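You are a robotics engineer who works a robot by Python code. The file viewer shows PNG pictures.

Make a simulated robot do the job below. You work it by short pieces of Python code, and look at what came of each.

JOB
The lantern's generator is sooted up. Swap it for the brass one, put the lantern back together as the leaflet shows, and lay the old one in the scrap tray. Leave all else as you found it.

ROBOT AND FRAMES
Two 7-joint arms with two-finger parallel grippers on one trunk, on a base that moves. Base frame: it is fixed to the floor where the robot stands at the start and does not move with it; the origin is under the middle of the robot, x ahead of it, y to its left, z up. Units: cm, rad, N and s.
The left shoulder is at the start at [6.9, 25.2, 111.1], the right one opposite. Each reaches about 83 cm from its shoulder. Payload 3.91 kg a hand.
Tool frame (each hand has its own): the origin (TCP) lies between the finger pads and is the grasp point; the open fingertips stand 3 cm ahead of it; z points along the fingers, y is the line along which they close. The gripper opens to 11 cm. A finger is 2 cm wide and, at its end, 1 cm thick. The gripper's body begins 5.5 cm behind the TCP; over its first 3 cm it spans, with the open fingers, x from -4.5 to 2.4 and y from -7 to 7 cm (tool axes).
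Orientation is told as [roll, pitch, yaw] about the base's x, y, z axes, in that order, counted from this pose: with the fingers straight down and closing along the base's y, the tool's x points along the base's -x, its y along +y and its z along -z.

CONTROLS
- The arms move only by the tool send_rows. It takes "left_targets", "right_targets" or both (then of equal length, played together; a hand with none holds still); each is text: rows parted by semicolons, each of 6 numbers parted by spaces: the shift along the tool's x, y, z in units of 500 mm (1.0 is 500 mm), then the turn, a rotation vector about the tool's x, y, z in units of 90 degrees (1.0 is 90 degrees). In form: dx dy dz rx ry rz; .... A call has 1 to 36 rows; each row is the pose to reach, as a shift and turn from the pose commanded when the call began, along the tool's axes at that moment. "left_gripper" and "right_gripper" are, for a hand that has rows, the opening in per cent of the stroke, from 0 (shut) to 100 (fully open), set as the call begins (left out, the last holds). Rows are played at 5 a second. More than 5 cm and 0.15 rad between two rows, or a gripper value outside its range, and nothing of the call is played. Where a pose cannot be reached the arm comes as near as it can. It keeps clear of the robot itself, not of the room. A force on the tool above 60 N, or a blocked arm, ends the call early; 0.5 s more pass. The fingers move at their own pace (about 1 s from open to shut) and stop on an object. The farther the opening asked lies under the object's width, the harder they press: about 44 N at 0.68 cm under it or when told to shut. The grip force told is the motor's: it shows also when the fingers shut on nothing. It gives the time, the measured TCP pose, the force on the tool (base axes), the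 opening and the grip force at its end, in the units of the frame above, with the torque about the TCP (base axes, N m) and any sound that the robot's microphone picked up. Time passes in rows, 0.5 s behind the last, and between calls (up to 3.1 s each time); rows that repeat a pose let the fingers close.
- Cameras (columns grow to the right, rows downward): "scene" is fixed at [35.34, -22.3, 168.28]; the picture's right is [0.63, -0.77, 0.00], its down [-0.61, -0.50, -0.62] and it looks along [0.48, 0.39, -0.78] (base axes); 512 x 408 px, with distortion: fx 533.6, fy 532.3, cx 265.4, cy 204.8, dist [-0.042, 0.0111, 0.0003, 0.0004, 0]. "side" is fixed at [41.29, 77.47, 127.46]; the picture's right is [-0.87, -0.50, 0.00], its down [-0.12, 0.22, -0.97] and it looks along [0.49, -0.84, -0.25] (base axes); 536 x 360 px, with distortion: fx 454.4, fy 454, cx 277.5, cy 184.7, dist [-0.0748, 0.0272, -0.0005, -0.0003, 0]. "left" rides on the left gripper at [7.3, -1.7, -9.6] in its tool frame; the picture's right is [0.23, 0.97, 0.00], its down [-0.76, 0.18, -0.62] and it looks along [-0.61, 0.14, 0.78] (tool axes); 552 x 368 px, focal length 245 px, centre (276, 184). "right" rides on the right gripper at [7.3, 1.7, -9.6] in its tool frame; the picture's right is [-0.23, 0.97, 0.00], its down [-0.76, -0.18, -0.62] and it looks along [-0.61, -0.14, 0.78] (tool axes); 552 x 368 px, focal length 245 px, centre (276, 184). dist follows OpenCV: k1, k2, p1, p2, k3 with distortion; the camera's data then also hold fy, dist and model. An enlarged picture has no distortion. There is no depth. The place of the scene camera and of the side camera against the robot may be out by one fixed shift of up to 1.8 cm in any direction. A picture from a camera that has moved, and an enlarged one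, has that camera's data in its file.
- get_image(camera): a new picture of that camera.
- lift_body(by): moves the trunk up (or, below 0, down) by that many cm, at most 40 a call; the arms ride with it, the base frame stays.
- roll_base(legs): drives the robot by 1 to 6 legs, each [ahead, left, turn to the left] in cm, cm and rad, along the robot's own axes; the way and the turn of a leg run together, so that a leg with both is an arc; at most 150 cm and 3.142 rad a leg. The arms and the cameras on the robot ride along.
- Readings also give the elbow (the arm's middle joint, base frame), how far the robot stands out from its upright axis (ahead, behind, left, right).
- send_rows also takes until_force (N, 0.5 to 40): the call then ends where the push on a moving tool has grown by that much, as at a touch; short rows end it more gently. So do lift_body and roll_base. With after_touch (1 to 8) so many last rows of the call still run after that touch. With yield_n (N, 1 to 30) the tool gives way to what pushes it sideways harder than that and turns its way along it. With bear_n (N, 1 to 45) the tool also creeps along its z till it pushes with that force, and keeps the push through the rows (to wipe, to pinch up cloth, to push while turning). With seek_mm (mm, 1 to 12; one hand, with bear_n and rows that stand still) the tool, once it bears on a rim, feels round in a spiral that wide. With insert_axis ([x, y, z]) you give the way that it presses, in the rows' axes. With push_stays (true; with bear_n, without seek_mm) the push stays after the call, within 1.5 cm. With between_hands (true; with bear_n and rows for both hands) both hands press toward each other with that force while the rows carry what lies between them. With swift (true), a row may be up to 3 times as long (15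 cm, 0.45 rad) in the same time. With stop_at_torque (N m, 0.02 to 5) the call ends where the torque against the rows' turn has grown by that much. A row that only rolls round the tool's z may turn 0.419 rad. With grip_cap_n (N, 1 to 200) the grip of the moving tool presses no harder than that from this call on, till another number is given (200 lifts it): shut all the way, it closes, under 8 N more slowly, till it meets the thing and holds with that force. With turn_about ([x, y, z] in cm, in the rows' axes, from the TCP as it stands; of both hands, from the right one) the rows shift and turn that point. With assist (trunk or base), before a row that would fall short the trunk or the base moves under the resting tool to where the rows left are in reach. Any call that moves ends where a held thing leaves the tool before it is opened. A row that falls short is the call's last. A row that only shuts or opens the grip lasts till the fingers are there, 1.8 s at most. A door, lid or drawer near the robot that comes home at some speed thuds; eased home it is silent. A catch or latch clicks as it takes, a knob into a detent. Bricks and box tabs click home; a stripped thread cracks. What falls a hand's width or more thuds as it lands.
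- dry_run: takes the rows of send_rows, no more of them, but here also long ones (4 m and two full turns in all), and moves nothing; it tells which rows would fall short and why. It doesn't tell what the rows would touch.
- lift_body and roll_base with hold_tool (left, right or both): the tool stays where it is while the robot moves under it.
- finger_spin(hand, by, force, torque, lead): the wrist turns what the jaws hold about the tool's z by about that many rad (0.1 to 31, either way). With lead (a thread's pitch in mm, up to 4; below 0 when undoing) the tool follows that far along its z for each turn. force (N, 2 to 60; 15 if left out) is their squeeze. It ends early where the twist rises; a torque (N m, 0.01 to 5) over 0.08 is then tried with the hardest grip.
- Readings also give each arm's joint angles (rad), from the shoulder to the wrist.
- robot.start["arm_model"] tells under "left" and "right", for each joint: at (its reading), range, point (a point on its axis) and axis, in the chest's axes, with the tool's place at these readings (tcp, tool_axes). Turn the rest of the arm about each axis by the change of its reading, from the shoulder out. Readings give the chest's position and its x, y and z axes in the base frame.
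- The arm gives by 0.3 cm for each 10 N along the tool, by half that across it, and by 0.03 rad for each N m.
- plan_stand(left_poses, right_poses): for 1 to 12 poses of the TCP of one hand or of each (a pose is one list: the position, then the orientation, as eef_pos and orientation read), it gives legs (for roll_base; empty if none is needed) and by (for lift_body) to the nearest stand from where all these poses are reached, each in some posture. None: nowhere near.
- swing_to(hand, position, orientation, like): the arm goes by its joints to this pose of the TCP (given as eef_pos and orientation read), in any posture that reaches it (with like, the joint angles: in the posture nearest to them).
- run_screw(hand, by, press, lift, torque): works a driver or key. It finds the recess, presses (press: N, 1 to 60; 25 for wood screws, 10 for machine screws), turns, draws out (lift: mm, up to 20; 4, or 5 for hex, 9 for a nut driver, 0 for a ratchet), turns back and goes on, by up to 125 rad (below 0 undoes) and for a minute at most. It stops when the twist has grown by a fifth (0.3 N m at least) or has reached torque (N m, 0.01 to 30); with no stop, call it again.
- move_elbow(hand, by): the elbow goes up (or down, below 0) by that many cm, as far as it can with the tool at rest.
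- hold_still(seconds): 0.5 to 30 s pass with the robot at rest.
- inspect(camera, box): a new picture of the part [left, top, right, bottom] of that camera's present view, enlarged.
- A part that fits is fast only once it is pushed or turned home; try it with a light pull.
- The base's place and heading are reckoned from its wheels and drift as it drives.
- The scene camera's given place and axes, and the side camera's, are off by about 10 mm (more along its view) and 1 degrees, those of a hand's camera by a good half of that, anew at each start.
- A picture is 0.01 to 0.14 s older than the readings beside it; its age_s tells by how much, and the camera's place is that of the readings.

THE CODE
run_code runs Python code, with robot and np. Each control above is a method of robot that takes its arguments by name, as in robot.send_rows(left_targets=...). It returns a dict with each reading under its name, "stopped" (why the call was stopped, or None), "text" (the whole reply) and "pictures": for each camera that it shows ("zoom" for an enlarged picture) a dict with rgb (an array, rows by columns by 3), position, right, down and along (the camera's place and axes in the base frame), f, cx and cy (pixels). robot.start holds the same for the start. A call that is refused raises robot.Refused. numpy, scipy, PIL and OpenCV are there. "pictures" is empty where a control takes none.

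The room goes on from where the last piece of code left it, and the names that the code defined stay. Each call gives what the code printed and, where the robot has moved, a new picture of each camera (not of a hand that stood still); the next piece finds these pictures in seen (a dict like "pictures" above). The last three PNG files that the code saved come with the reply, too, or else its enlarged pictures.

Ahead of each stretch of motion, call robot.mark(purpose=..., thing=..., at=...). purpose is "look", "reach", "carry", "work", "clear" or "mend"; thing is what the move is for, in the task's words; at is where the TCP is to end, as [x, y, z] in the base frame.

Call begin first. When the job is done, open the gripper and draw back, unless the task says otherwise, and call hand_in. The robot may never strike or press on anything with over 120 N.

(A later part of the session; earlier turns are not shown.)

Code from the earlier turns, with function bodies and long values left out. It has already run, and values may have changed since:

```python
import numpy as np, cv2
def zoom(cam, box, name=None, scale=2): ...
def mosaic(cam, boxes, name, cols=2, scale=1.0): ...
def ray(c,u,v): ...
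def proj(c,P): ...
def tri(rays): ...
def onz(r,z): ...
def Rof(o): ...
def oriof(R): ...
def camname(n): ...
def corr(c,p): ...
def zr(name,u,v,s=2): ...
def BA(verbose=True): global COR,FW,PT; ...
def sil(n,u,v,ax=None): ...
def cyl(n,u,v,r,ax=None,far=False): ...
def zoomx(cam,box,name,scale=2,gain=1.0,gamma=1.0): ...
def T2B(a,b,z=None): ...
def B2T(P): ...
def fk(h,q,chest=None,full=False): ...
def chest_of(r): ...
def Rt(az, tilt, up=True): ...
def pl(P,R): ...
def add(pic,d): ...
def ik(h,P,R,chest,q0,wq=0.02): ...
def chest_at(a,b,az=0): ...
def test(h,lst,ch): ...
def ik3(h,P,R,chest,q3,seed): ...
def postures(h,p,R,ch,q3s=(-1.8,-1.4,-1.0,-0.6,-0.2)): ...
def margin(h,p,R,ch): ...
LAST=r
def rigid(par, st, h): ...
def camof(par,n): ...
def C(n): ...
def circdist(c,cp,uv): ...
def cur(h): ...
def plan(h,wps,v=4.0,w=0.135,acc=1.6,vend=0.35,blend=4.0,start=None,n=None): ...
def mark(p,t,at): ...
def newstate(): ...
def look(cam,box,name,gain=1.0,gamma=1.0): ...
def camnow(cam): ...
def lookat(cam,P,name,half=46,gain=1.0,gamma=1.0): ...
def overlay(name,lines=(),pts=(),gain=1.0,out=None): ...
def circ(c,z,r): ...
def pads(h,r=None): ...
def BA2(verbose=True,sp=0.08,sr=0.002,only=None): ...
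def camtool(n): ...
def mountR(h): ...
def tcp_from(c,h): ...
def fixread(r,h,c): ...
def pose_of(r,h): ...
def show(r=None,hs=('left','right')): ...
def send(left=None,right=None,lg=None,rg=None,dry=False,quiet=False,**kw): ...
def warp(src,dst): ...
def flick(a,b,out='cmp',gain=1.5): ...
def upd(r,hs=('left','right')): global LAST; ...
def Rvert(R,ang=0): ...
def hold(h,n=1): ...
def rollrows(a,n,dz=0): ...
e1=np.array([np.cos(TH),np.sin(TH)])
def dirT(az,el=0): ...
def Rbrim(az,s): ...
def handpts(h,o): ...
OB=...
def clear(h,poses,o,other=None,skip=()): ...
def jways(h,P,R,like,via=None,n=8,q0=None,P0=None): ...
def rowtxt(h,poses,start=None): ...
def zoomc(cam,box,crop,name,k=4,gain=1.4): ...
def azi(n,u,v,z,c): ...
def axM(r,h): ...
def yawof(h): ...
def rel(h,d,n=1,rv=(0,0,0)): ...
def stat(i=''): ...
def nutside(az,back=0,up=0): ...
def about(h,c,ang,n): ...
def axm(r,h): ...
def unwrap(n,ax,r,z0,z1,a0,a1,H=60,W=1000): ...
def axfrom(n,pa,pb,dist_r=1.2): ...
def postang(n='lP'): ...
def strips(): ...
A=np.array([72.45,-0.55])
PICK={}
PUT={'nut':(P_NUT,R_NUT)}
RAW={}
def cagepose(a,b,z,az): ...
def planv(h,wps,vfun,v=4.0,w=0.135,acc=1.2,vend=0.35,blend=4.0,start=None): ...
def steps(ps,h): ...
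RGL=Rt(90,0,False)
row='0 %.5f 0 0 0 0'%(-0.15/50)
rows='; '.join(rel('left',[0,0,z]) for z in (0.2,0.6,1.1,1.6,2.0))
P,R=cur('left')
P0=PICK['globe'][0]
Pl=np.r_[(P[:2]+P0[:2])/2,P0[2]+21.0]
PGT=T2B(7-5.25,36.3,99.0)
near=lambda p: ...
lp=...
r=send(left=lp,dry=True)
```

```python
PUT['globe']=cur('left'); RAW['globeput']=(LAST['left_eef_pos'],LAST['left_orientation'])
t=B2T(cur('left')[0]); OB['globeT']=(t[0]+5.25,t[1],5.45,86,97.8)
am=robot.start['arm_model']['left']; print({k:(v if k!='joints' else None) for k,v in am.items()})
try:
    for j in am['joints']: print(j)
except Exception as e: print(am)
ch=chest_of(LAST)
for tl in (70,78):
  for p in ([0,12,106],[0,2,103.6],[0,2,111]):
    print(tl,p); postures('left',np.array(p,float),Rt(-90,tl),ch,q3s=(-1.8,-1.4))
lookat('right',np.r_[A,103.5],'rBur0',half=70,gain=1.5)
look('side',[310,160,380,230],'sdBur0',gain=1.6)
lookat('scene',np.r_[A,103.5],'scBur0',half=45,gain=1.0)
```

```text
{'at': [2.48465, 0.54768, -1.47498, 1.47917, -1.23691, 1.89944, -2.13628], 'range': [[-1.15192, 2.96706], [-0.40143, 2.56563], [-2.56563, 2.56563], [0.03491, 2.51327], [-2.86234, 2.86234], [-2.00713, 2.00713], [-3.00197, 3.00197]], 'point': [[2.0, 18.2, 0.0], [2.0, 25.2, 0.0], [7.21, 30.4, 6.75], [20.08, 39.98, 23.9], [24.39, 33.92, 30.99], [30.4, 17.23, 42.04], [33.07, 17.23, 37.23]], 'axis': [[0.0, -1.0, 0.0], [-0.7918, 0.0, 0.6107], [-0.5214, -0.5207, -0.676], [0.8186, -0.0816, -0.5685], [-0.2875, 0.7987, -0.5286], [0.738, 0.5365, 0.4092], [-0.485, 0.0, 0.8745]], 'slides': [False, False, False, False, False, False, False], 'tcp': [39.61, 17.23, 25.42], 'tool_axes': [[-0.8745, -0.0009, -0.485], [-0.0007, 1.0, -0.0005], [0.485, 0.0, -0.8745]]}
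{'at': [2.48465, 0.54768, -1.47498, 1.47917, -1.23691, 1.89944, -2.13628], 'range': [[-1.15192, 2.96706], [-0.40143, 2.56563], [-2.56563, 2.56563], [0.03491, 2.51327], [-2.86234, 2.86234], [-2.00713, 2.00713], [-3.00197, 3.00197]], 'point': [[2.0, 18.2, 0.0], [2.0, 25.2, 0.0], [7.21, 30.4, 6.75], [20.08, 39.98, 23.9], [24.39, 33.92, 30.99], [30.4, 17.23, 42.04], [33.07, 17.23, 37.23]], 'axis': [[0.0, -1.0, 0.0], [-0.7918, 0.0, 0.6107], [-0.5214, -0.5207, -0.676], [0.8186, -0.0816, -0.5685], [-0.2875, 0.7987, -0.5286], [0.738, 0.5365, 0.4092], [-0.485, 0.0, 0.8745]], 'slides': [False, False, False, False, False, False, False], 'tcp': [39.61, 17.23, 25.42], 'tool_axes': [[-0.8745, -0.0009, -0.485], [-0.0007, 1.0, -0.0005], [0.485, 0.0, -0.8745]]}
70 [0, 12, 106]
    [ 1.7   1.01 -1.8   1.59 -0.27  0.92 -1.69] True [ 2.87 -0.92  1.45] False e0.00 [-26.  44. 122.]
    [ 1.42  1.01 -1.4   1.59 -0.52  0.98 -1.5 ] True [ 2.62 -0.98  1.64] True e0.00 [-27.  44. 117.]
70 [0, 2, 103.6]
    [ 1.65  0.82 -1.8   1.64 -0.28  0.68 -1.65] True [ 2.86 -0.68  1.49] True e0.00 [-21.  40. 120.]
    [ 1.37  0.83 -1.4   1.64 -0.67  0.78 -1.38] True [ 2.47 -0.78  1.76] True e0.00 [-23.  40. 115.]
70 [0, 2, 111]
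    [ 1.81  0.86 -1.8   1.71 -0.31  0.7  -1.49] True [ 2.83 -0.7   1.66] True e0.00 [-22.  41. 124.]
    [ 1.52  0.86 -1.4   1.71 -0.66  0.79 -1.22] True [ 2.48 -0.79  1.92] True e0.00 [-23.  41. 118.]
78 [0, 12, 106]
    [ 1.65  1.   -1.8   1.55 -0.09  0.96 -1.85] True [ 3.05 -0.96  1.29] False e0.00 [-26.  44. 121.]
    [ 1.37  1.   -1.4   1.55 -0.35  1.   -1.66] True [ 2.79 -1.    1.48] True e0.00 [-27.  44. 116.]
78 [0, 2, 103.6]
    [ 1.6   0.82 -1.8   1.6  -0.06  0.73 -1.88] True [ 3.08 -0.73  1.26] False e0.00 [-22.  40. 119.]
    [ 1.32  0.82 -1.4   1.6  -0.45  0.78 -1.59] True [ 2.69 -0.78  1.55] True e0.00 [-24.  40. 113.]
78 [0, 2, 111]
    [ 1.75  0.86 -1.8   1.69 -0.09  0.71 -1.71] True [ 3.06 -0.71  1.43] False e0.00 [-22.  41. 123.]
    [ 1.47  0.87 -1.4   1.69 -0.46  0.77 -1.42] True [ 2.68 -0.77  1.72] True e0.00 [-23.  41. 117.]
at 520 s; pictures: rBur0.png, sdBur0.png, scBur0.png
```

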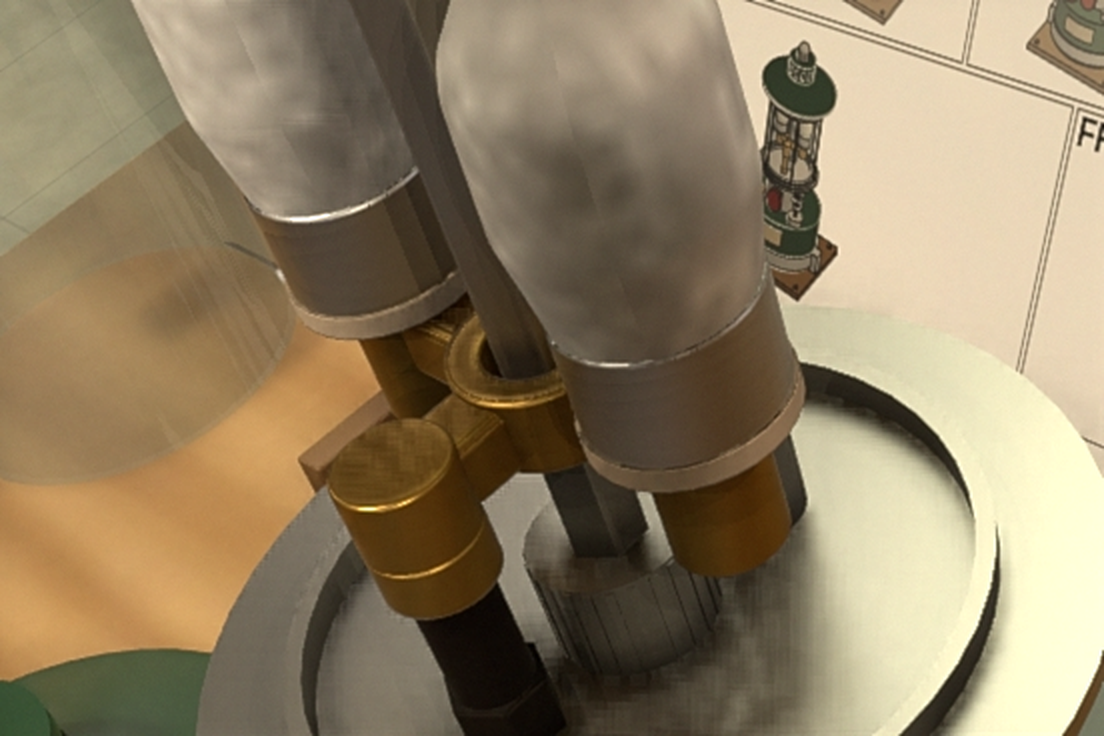

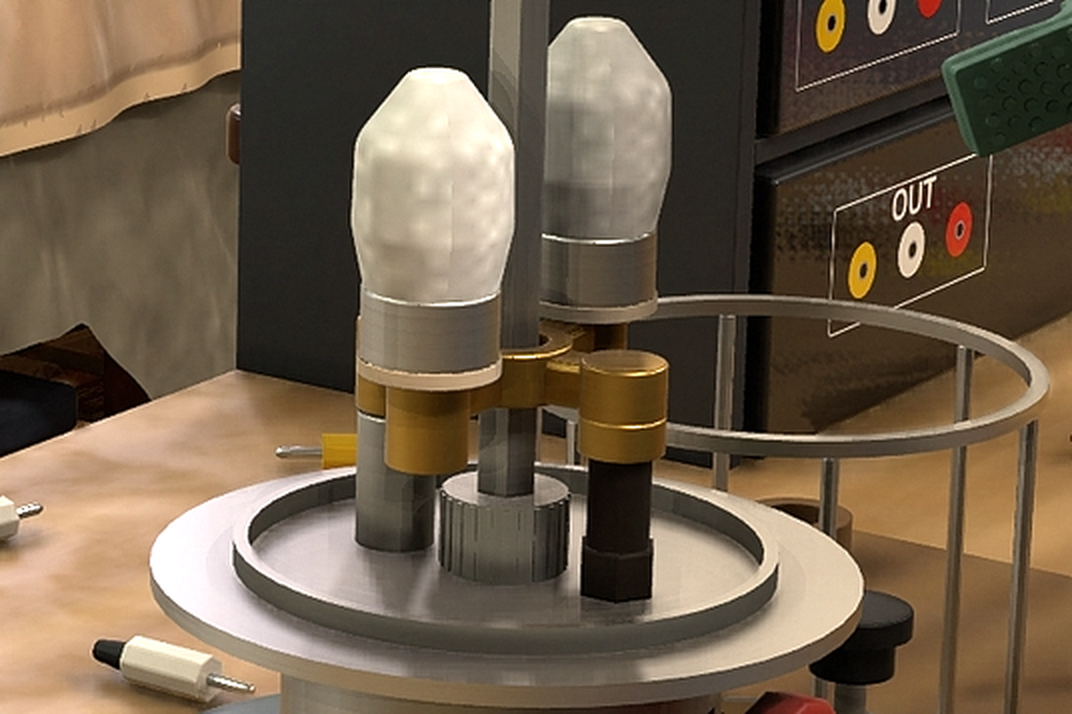

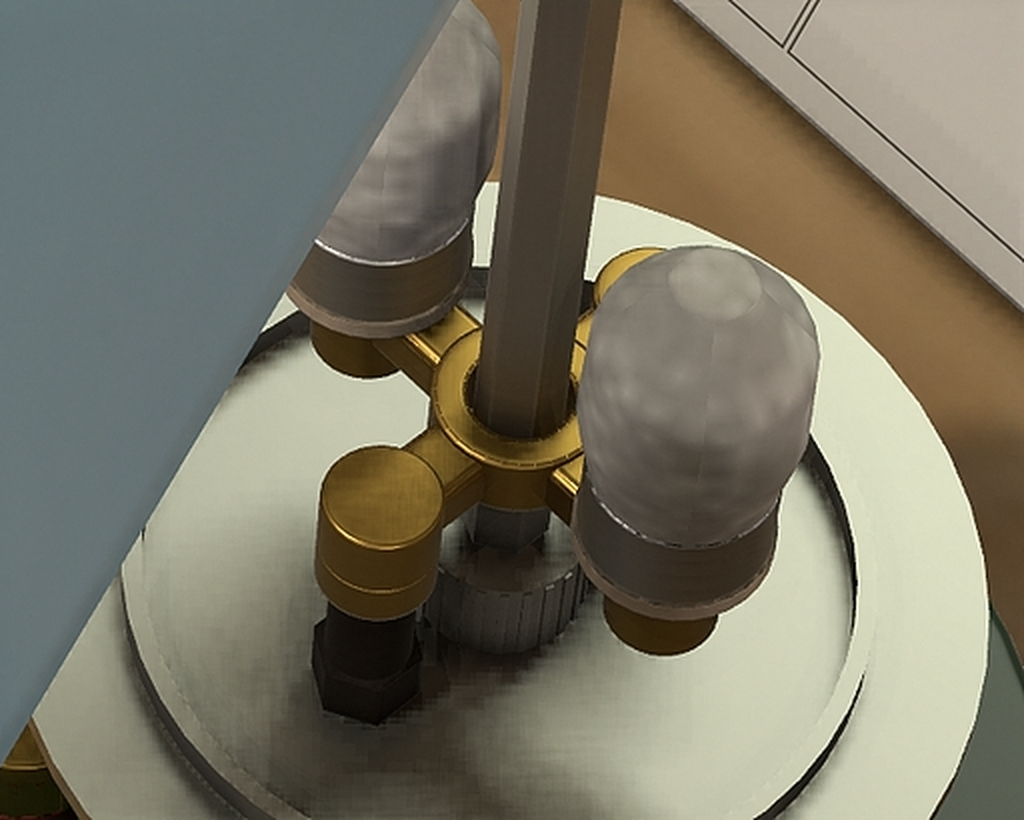

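```python
def tr(*obs):
    r=tri([zr(*o) for o in obs]); return r
p=tr(('rBur0',391,463),('sdBur0',624,363),('scBur0',381,497)); print(p, B2T(p[0] if isinstance(p,tuple) else p))
p=tr(('rBur0',519,362),('sdBur0',511,345),('scBur0',520,388)); print('hub',p, B2T(p[0] if isinstance(p,tuple) else p))
p=tr(('sdBur0',582,20),('scBur0',716,283)); print('mantle R',p, B2T(p[0] if isinstance(p,tuple) else p))
cc=lambda a,b:T2B(a,b,0)[:2]
L=[circ(cc(-2.3,0.02),z,0.78) for z in(102.3,103.95)]+[circ(cc(2.3,0.02),z,0.78) for z in(102.3,103.95)]+[circ(cc(0,s*2.93),104.1,1.3) for s in(1,-1)]+[circ(cc(-2.3,0),99.6,0.7),circ(cc(2.3,0),99.6,0.7)]
overlay('sdBur0',L,gain=1.6,out='o1'); overlay('scBur0',L,gain=1.0,out='o2')
OB.update(mantleL=(0,2.93,1.5,104,109.4),mantleR=(0,-2.93,1.5,104,109.4),cupL=(0,2.93,0.8,102.3,104),sockN=(-2.3,0,0.78,99.6,103.95),sockF=(2.3,0,0.78,99.6,103.95),ring=(0,0,5.05,99.6,100.1),fuel=(-4,5.3,1.6,95,97.5))
RB=Rt(-90,76); PB=T2B(0,0.02,103.2)-RB[:,2]*1.7
P,R=cur('left')
lp=hold('left',3)+plan('left',[(P+[0,0,5.5],None),(T2B(0,22,107),Rt(-90,50)),(PB-RB[:,2]*7.5,RB),(PB,RB)],v=3.6,blend=[2.5,6,3],acc=1.2)
steps(lp,'left'); clear('left',lp[5:],8.2,[cur('right')]); print(B2T(PB))
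r=send(left=lp,dry=True)
```

```text
(array([ 70.01,  -0.15, 104.  ]), [0.0621011812166036, 0.03631577432961075, 0.04414344749816856]) [ -2.48   0.02 104.  ]
hub (array([ 72.33,  -0.41, 103.93]), [0.24699786136291335, 0.03959757776858606, 0.21396004790857687]) [ -0.16   0.13 103.93]
mantle R (array([ 72.21,  -3.29, 109.49]), [0.13221490159123292, 0.13221490159121133]) [  0.19  -2.72 109.49]
20 rows [0.0, 0.0, 0.0, 1.0, 2.1, 2.4, 2.2, 2.3, 2.3, 2.3, 2.3, 2.6, 3.0, 3.4, 3.6, 3.5, 2.9, 2.1, 1.4, 0.7]
{'plate': (1.8, 14), 'tank': (4.6, 14), 'knob': (2.9, 14), 'pump': (3.7, 14), 'post': (3.5, 12), 'globeT': (3.6, 0), 'mantleL': (2.0, 14), 'mantleR': (2.9, 14), 'cupL': (3.3, 11), 'sockN': (1.0, 13), 'sockF': (1.0, 13), 'ring': (1.8, 14), 'fuel': (3.3, 14)}
[  0.     1.67 103.61]
dry 20 every row is in reach
at 520 s; pictures: scene, side, o1.png, o2.png
```

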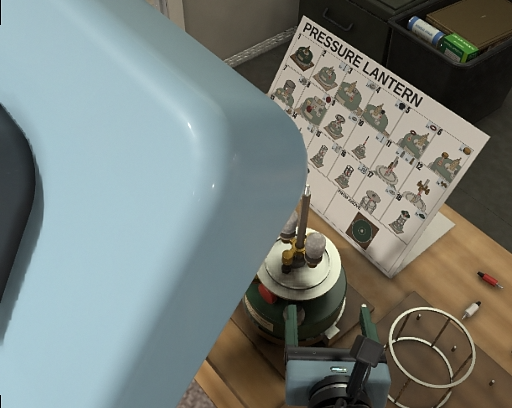

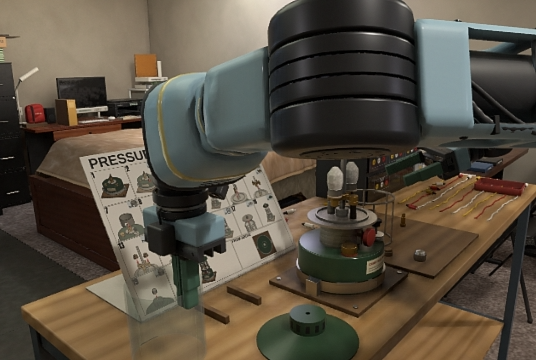

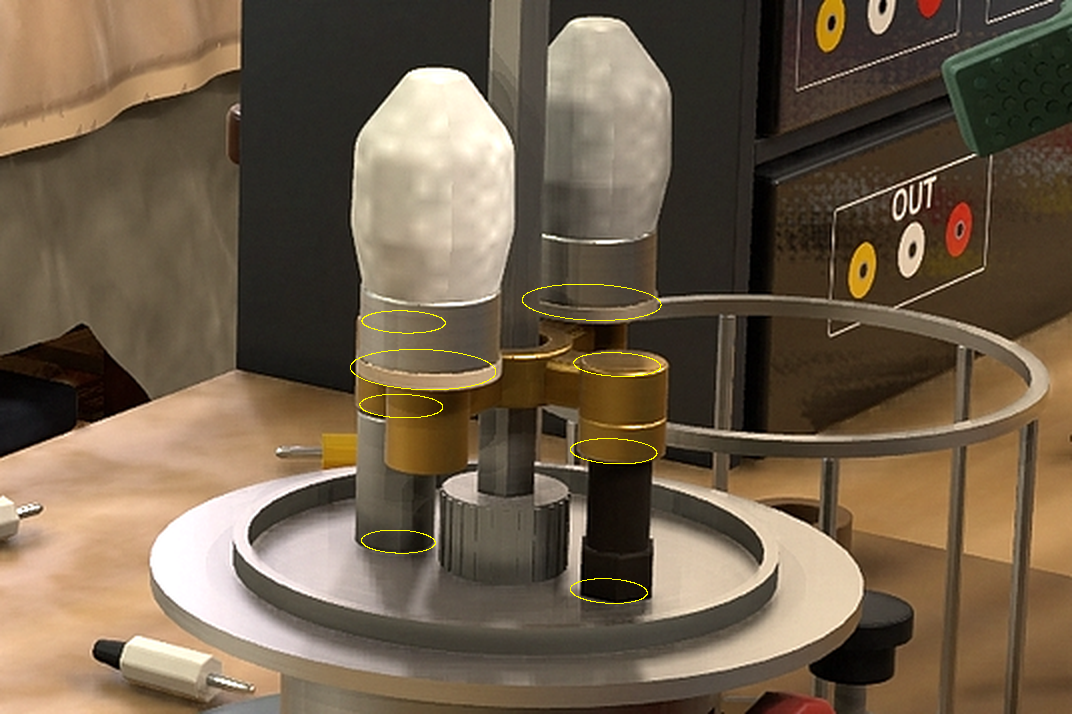

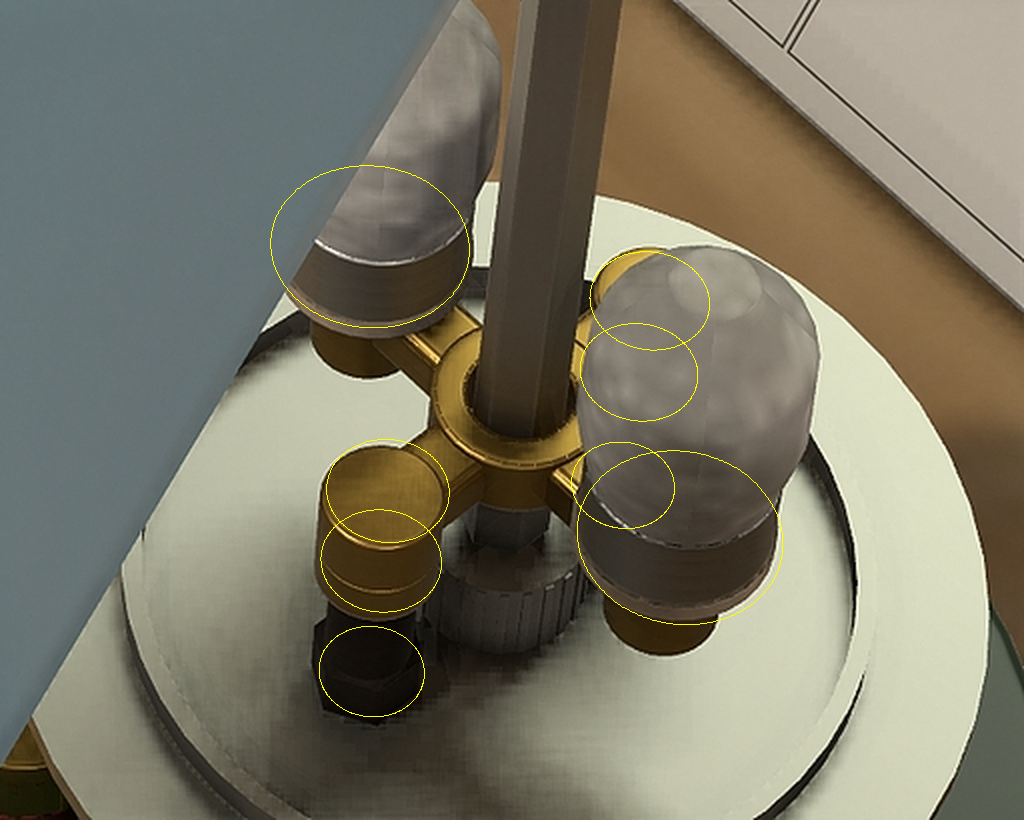

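```python
OB.update(sockN=(-2.43,0,0.78,99.6,103.95),sockF=(2.38,0,0.78,99.6,103.95))
PB=T2B(-0.02,0.02,103.2)-RB[:,2]*1.7
P,R=cur('left')
mark('clear','glass globe',P+[0,0,5.5])
l1=[(P+[0,0,-0.08],R)]*3
lp=l1+plan('left',[(P+[0,0,5.5],None),(T2B(0,22,107),Rt(-90,50)),(PB-RB[:,2]*7.5,RB),(PB,RB)],v=3.6,blend=[2.5,6,3],acc=1.2)
mark('reach','burner',PB)
send(left=lp,lg=76)
look('left',[156,60,396,220],'lBur1',gain=1.3)
L=[circ(cc(s*2.4-0.02,0.02),z,0.78) for z in(102.3,103.95) for s in (1,-1)]
overlay('lBur1',L+pads('left'),gain=1.3,out='o1')
lookat('right',np.r_[A,103.5],'rBur1',half=90,gain=1.5)
lookat('scene',np.r_[A,103.5],'scBur1',half=45,gain=1.0)
import os; os.utime('o1.png')
```

```text
t 525.5 stopped: None chest [23.76, -0.64, 124.57] base [23.78, -0.1, -0.16]
left T [  0.03   1.58 103.45] B [ 72.74   0.98 103.45] z [-0.156, -0.957, -0.243] y [-0.987, 0.161, 0.001] F [0.4, -0.5, 0.8] M [-0.01, 0.0, 0.02] open 8.32 grip 0.1 q [ 1.46  0.82 -1.59  1.61 -0.33  0.73 -1.66]
at 526 s; pictures: scene, left, side, rBur1.png, scBur1.png, o1.png
```

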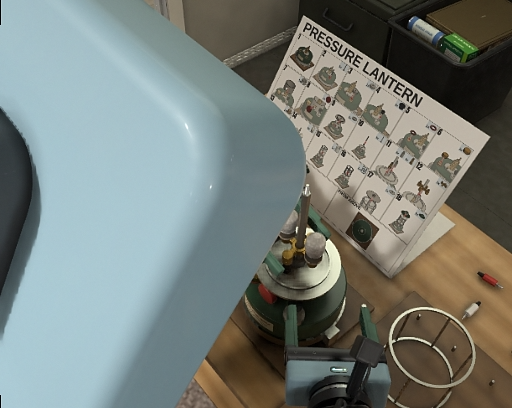

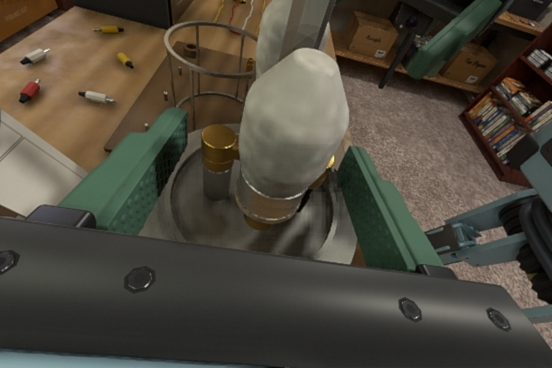

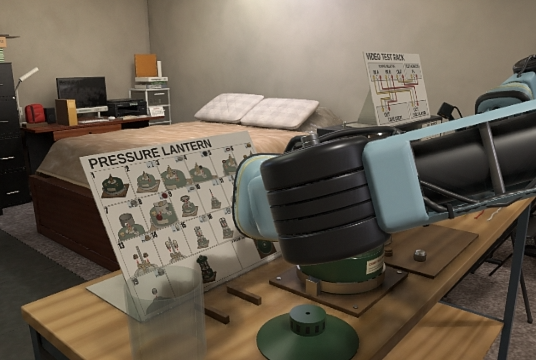

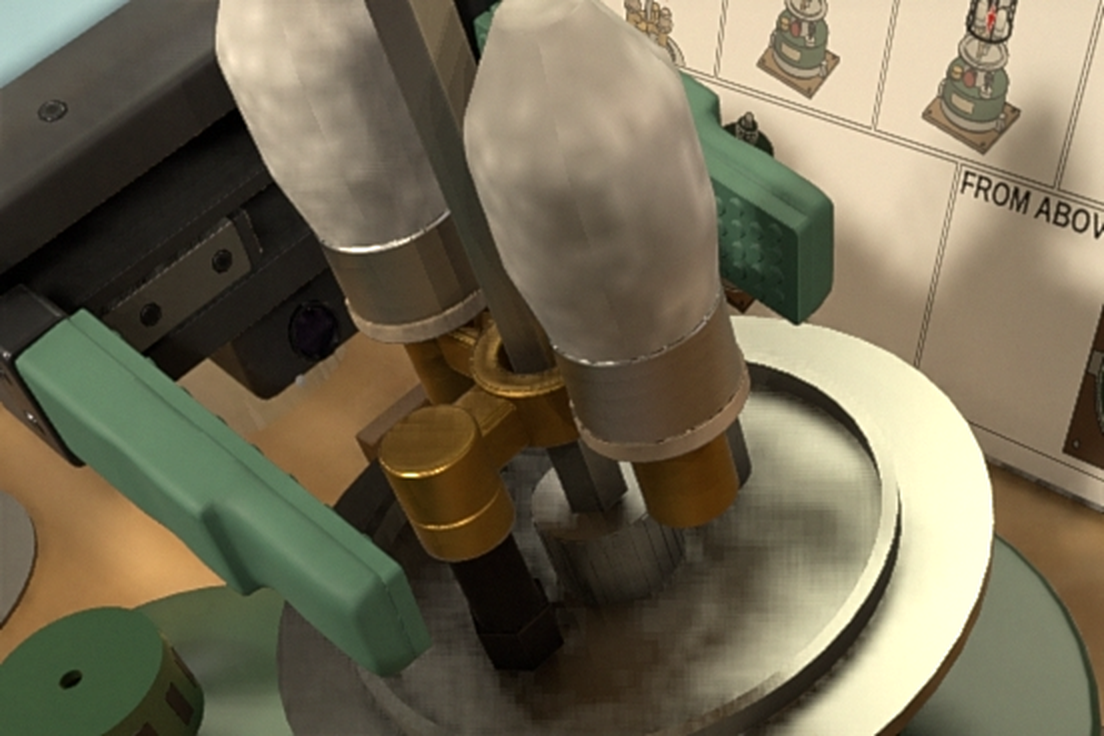

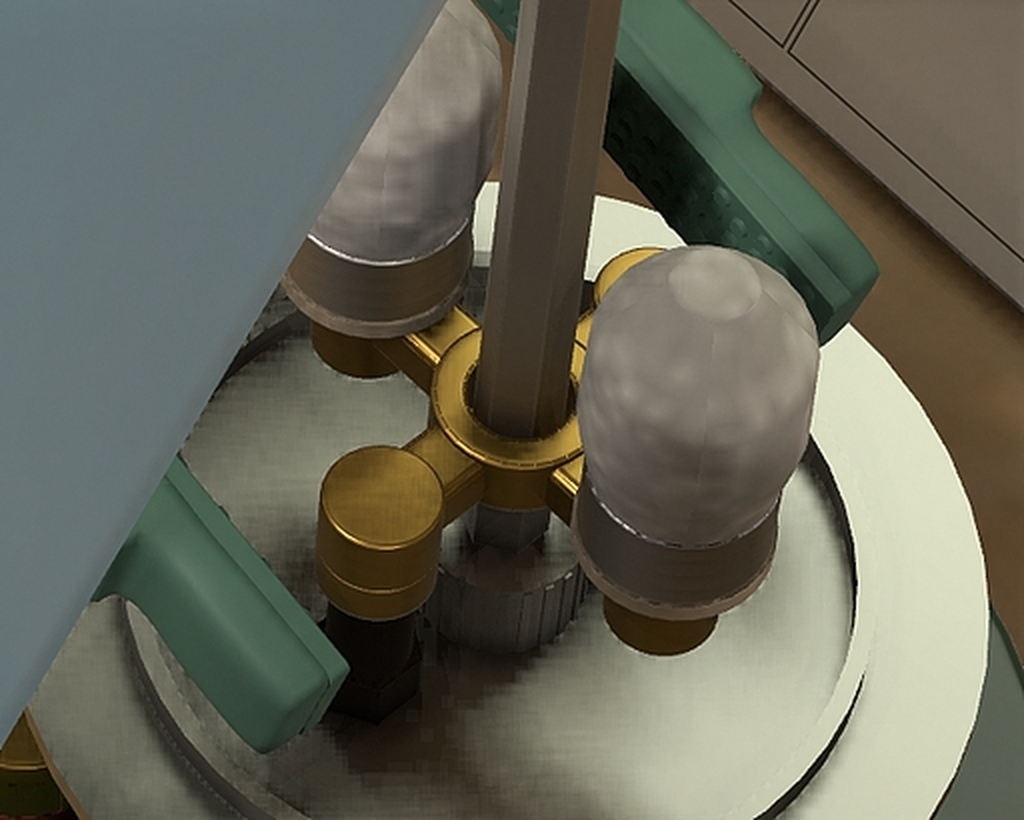

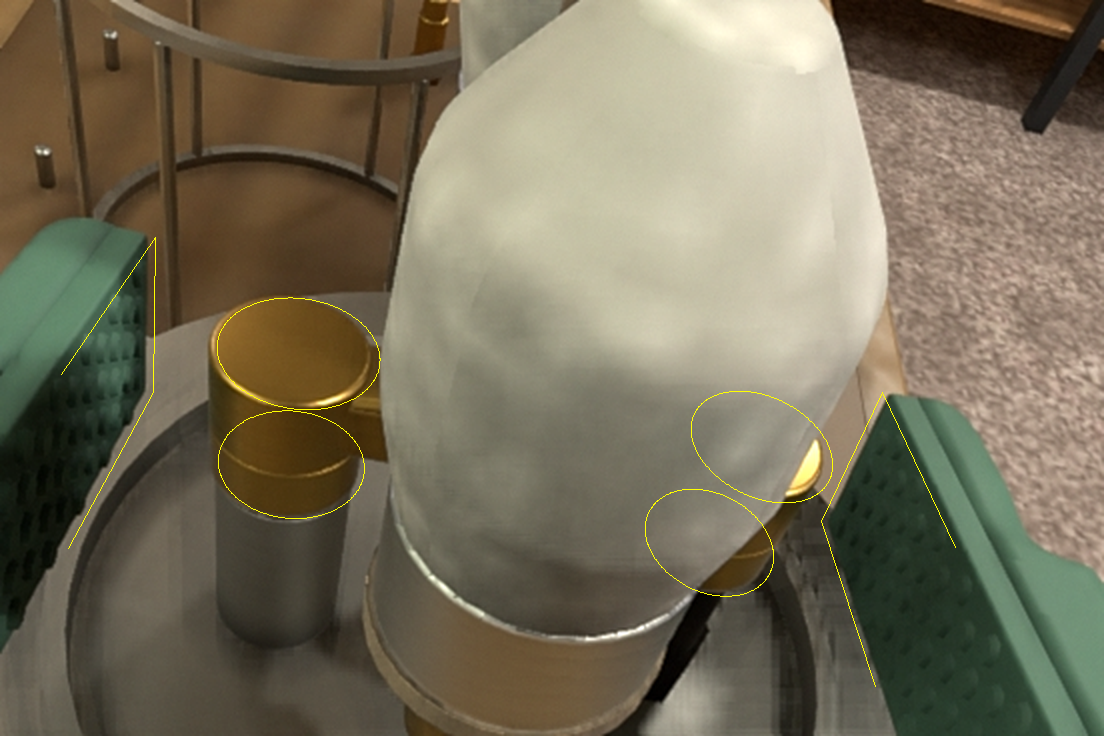

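```python
upd(robot.send_rows(left_targets='0 0 0 0 0 0',left_gripper=0,grip_cap_n=44)); show(hs=['left'])
PICK['burner']=cur('left'); RAW['burner']=(LAST['left_eef_pos'],LAST['left_orientation']); print(RAW['burner'])
look('left',[156,60,396,220],'lBur2',gain=1.3)
lookat('right',np.r_[A,103.5],'rBur2',half=90,gain=1.5)
lookat('scene',np.r_[A,103.5],'scBur2',half=45,gain=1.0)
mark('work','burner',cur('left')[0]+[0,0,7])
if 5.9<LAST['left_opening']<6.6:
    upd(robot.send_rows(left_targets=rel('left',[0,0,1.2],8),until_force=18)); show(hs=['left'])
    look('left',[156,60,396,220],'lBur3',gain=1.3)
    lookat('right',np.r_[A,103.5],'rBur3',half=90,gain=1.5)
    lookat('scene',np.r_[A,103.5],'scBur3',half=45,gain=1.0)
```

```text
t 526.5 stopped: None chest [23.76, -0.64, 124.57] base [23.78, -0.11, -0.16]
left T [  0.03   1.58 103.46] B [ 72.74   0.98 103.46] z [-0.156, -0.957, -0.243] y [-0.987, 0.16, 0.001] F [0.1, -0.2, -0.4] M [-0.01, -0.04, 0.02] open 6.3 grip 44.1 q [ 1.46  0.82 -1.59  1.61 -0.33  0.73 -1.66]
['left_mean force: [0.02, 0.05, 0.06]', 'right_mean force: [0.23, 0.03, -0.09]']
([72.742, 0.98, 103.464], [0.003, 1.323, 1.414])
t 528.4 stopped: None chest [23.76, -0.63, 124.57] base [23.78, -0.1, -0.16]
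left T [ -0.15   1.63 104.62] B [ 72.58   1.07 104.62] z [-0.155, -0.958, -0.243] y [-0.987, 0.16, 0.001] F [-0.3, -0.5, -1.0] M [0.06, 0.01, 0.0] open 6.3 grip 44.7 q [ 1.49  0.83 -1.59  1.63 -0.34  0.73 -1.63]
at 528 s; pictures: scene, left, side, lBur3.png, rBur3.png, scBur3.png
```

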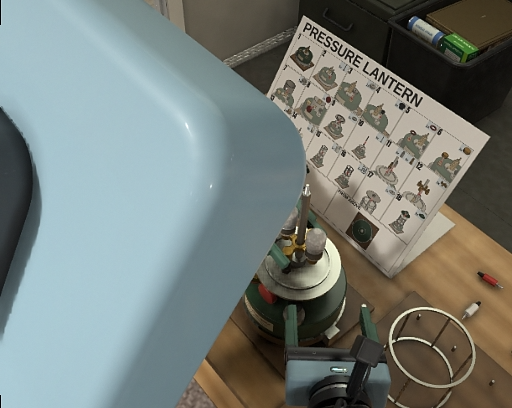

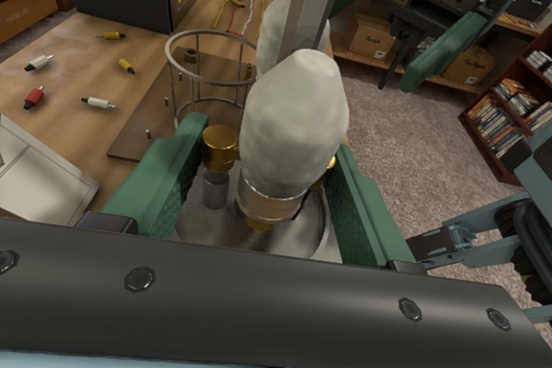

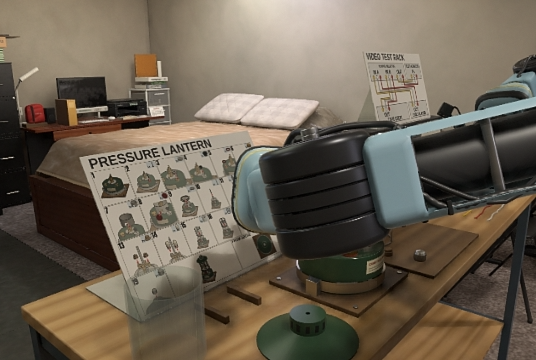

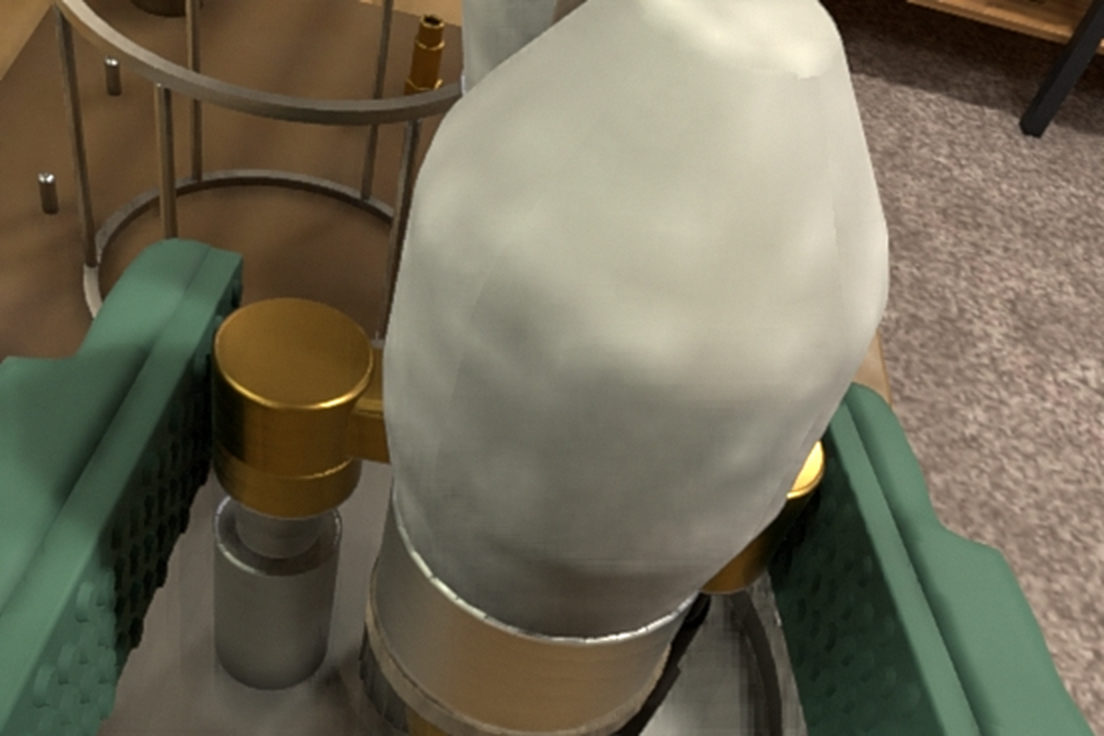

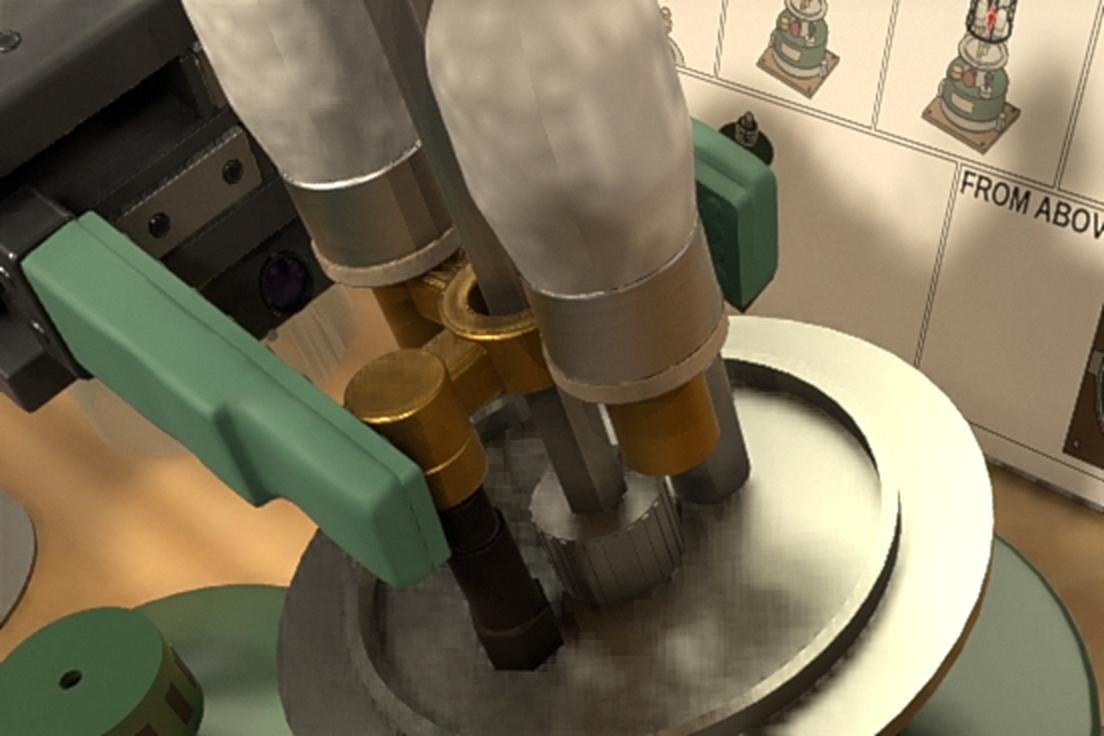

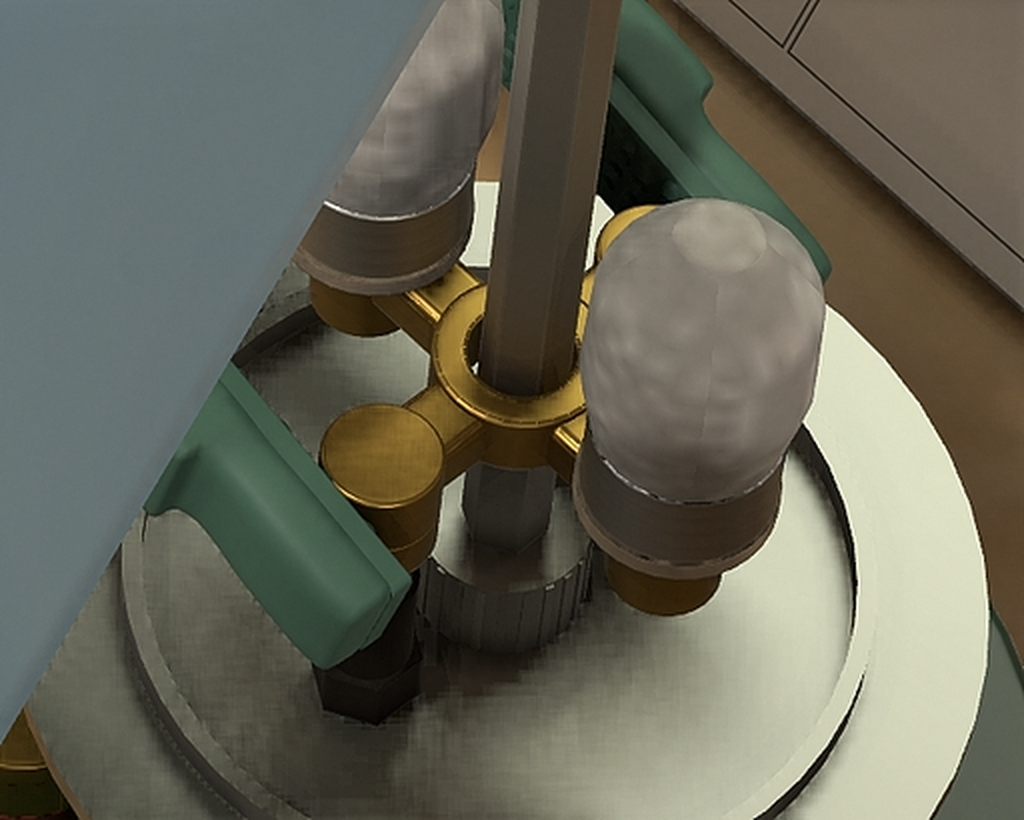

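```python
d=np.r_[e1*0.08,0]
rows='; '.join(rel('left',d*min(1,k/2)+[0,0,z]) for k,z in enumerate((0.4,1.2,2.3,3.5,4.6,5.4,5.8),1))
upd(robot.send_rows(left_targets=rows)); show(hs=['left'])
lookat('right',T2B(-1.5,0,101.5),'rGen0',half=60,gain=2.2,gamma=0.8)
lookat('scene',np.r_[A,106],'scGen0',half=50,gain=1.0)
look('left',[156,60,396,260],'lBur4',gain=1.3)
```

```text
t 530.1 stopped: None chest [23.81, -0.62, 124.46] base [23.78, -0.11, -0.16]
left T [  0.18   1.65 110.4 ] B [ 72.9    1.03 110.4 ] z [-0.156, -0.957, -0.244] y [-0.987, 0.16, 0.001] F [0.8, 0.8, -0.7] M [0.0, 0.0, 0.0] open 6.3 grip 44.3 q [ 1.63  0.86 -1.61  1.69 -0.33  0.72 -1.52]
at 530 s; pictures: scene, left, side, rGen0.png, scGen0.png, lBur4.png
```

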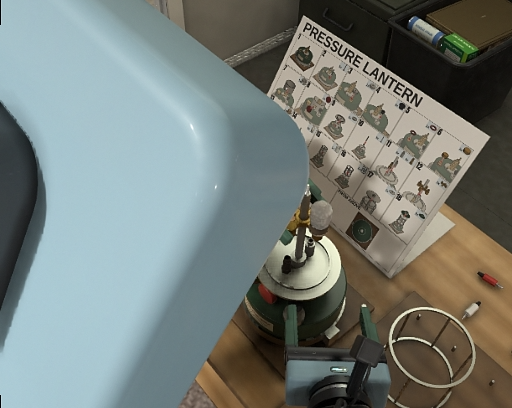

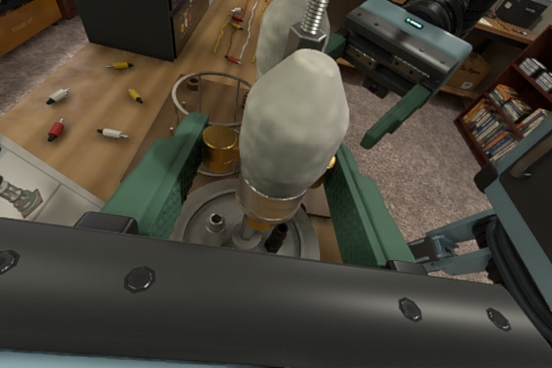

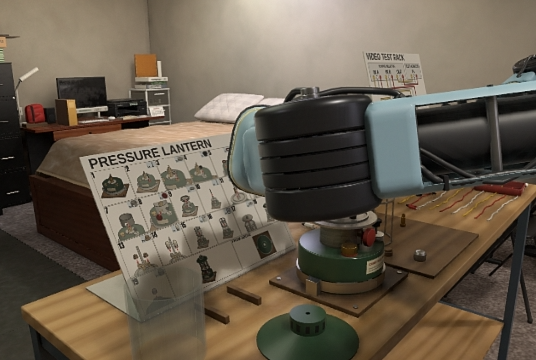

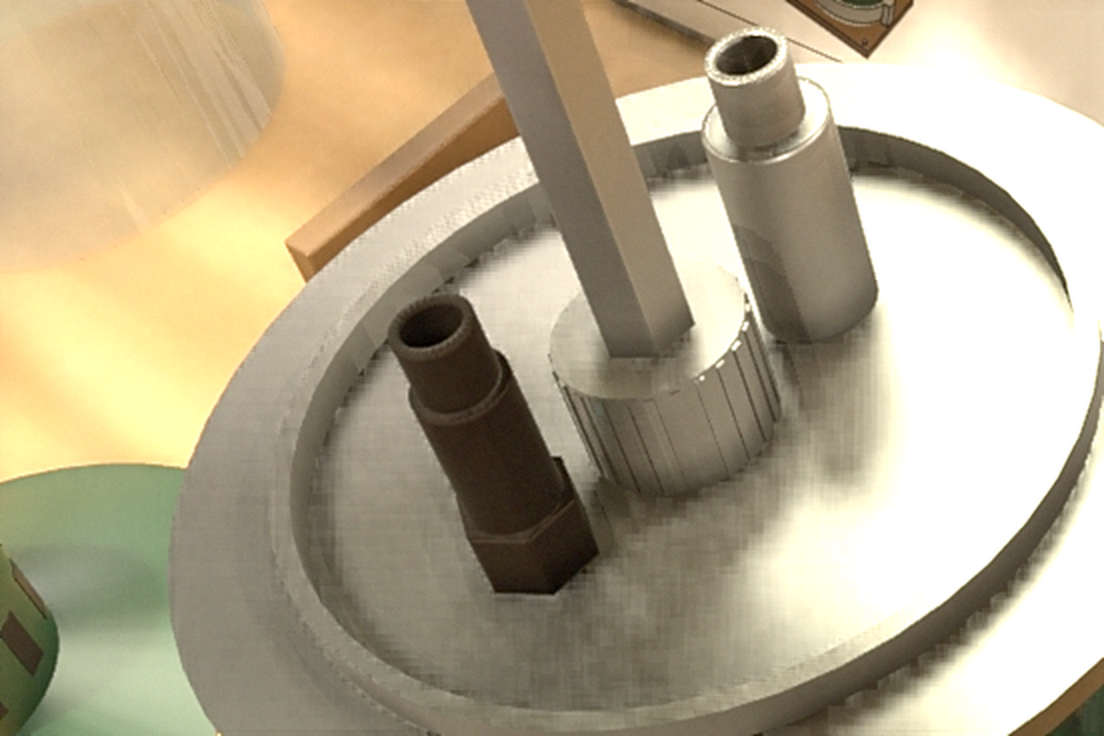

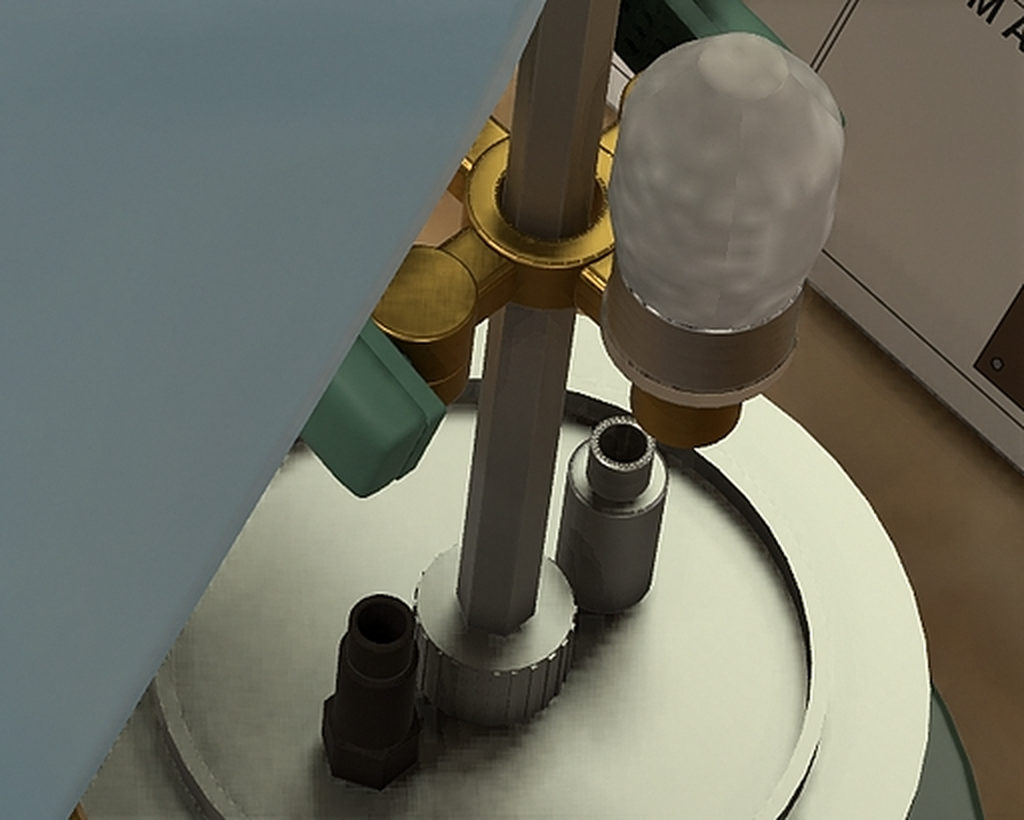

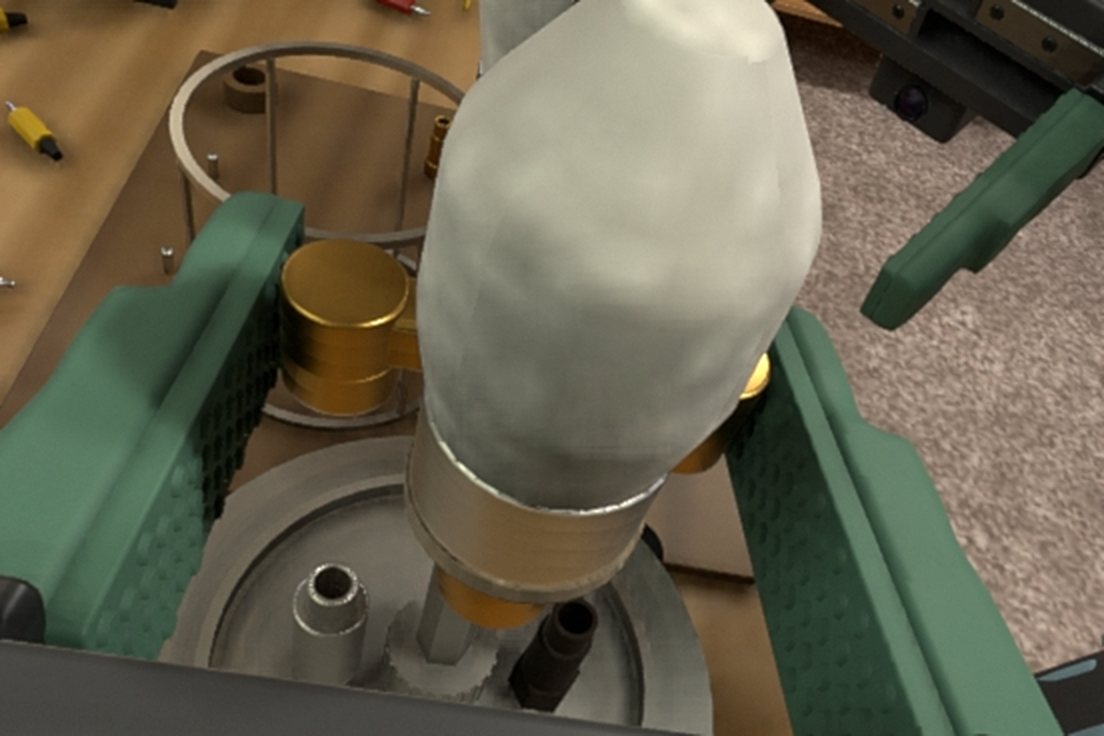

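```python
for nm,obs in [('gen',[('rGen0',432,322),('scGen0',381,621),('lBur4',577,618)]),('air',[('rGen0',746,54),('scGen0',623,444),('lBur4',332,582)])]:
    p=tr(*obs); print(nm,B2T(p[0]),np.round(p[1],2),[B2T(onz(zr(*o),103.1)) for o in obs])
print('hex corners',[B2T(onz(zr('rGen0',u,v),99.6)) for u,v in[(496,592),(553,594),(599,550)]])
for k in ('mantleL','mantleR','cupL','sockN','sockF'): OB.pop(k,None)
OB.update(mantleL=(0,2.8,1.5,109.3,116.4),mantleR=(0,-2.8,1.5,109.3,116.4),sockN=(-2.43,0,0.78,109.3,111),foot=(0,0,1.2,99.6,101.1),gen=(-2.42,0,0.6,100.5,103.1),genhex=(-2.42,0,0.72,99.6,100.55),air=(2.4,0,0.7,99.6,103.1))
def genpose(P_axis,zbase,az,tilt=60):
    R=Rt(az,tilt); hz=R[:,2]*[1,1,0]; hz/=np.linalg.norm(hz)
    return (np.r_[P_axis[:2],zbase+2.0]+hz*0.6-R[:,2]*3.03,R)
GA=T2B(-2.42,0.0,0)
Pg,RG=genpose(GA,99.6,20)
rp=plan('right',[(Pg-RG[:,2]*4.5,RG),(Pg,RG)],v=2.6,acc=0.9,blend=3)
steps(rp,'right'); clear('right',rp[-6:],2.75,[cur('left')]); clear('right',rp,8.2,[cur('left')])
postures('right',B2T(Pg),RG,chest_of(LAST),q3s=(-1.8,-1.4))
r=send(right=rp,dry=True)
```

```text
gen [ -2.43   0.   103.  ] [0.1  0.01 0.1 ] [array([ -2.58,  -0.09, 103.1 ]), array([ -2.47,  -0.03, 103.1 ]), array([ -2.32,   0.01, 103.1 ])]
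air [  2.38   0.05 103.  ] [0.12 0.03 0.13] [array([  2.18,  -0.03, 103.1 ]), array([  2.3 ,  -0.03, 103.1 ]), array([  2.49,   0.04, 103.1 ])]
hex corners [array([-3.29,  0.03, 99.6 ]), array([-2.92, -0.6 , 99.6 ]), array([-2.15, -0.57, 99.6 ])]
9 rows [0.8, 1.7, 2.5, 2.6, 2.5, 1.8, 1.6, 1.1, 0.6]
{'plate': (1.1, 5), 'tank': (4.7, 5), 'knob': (2.2, 4), 'pump': (2.5, 5), 'post': (0.7, 5), 'ring': (0.6, 5), 'fuel': (3.6, 5), 'mantleR': (5.0, 5), 'sockN': (5.0, 5), 'foot': (1.1, 5), 'gen': (0.8, 5), 'genhex': (0.7, 5), 'air': (2.8, 5), 'other': (3.9, 5)}
{'plate': (1.1, 8), 'tank': (4.7, 8), 'knob': (2.9, 7), 'pump': (2.1, 7), 'post': (2.9, 8), 'ring': (0.6, 8), 'fuel': (3.2, 8), 'mantleR': (5.0, 8), 'sockN': (5.0, 8), 'foot': (2.7, 8), 'gen': (3.5, 6), 'genhex': (3.4, 8), 'air': (3.5, 8), 'other': (3.9, 8)}
    [ 1.63  0.17 -1.8   2.02  0.26 -1.46 -1.45] True [-2.88  1.46  1.69] False e0.00 [-13. -36. 118.]
    [ 1.19  0.19 -1.4   2.02  0.03 -1.53 -1.92] True [-3.11  1.53  1.22] False e0.00 [-18. -36. 106.]
dry 9 every row is in reach
at 530 s; pictures: scene, side
```

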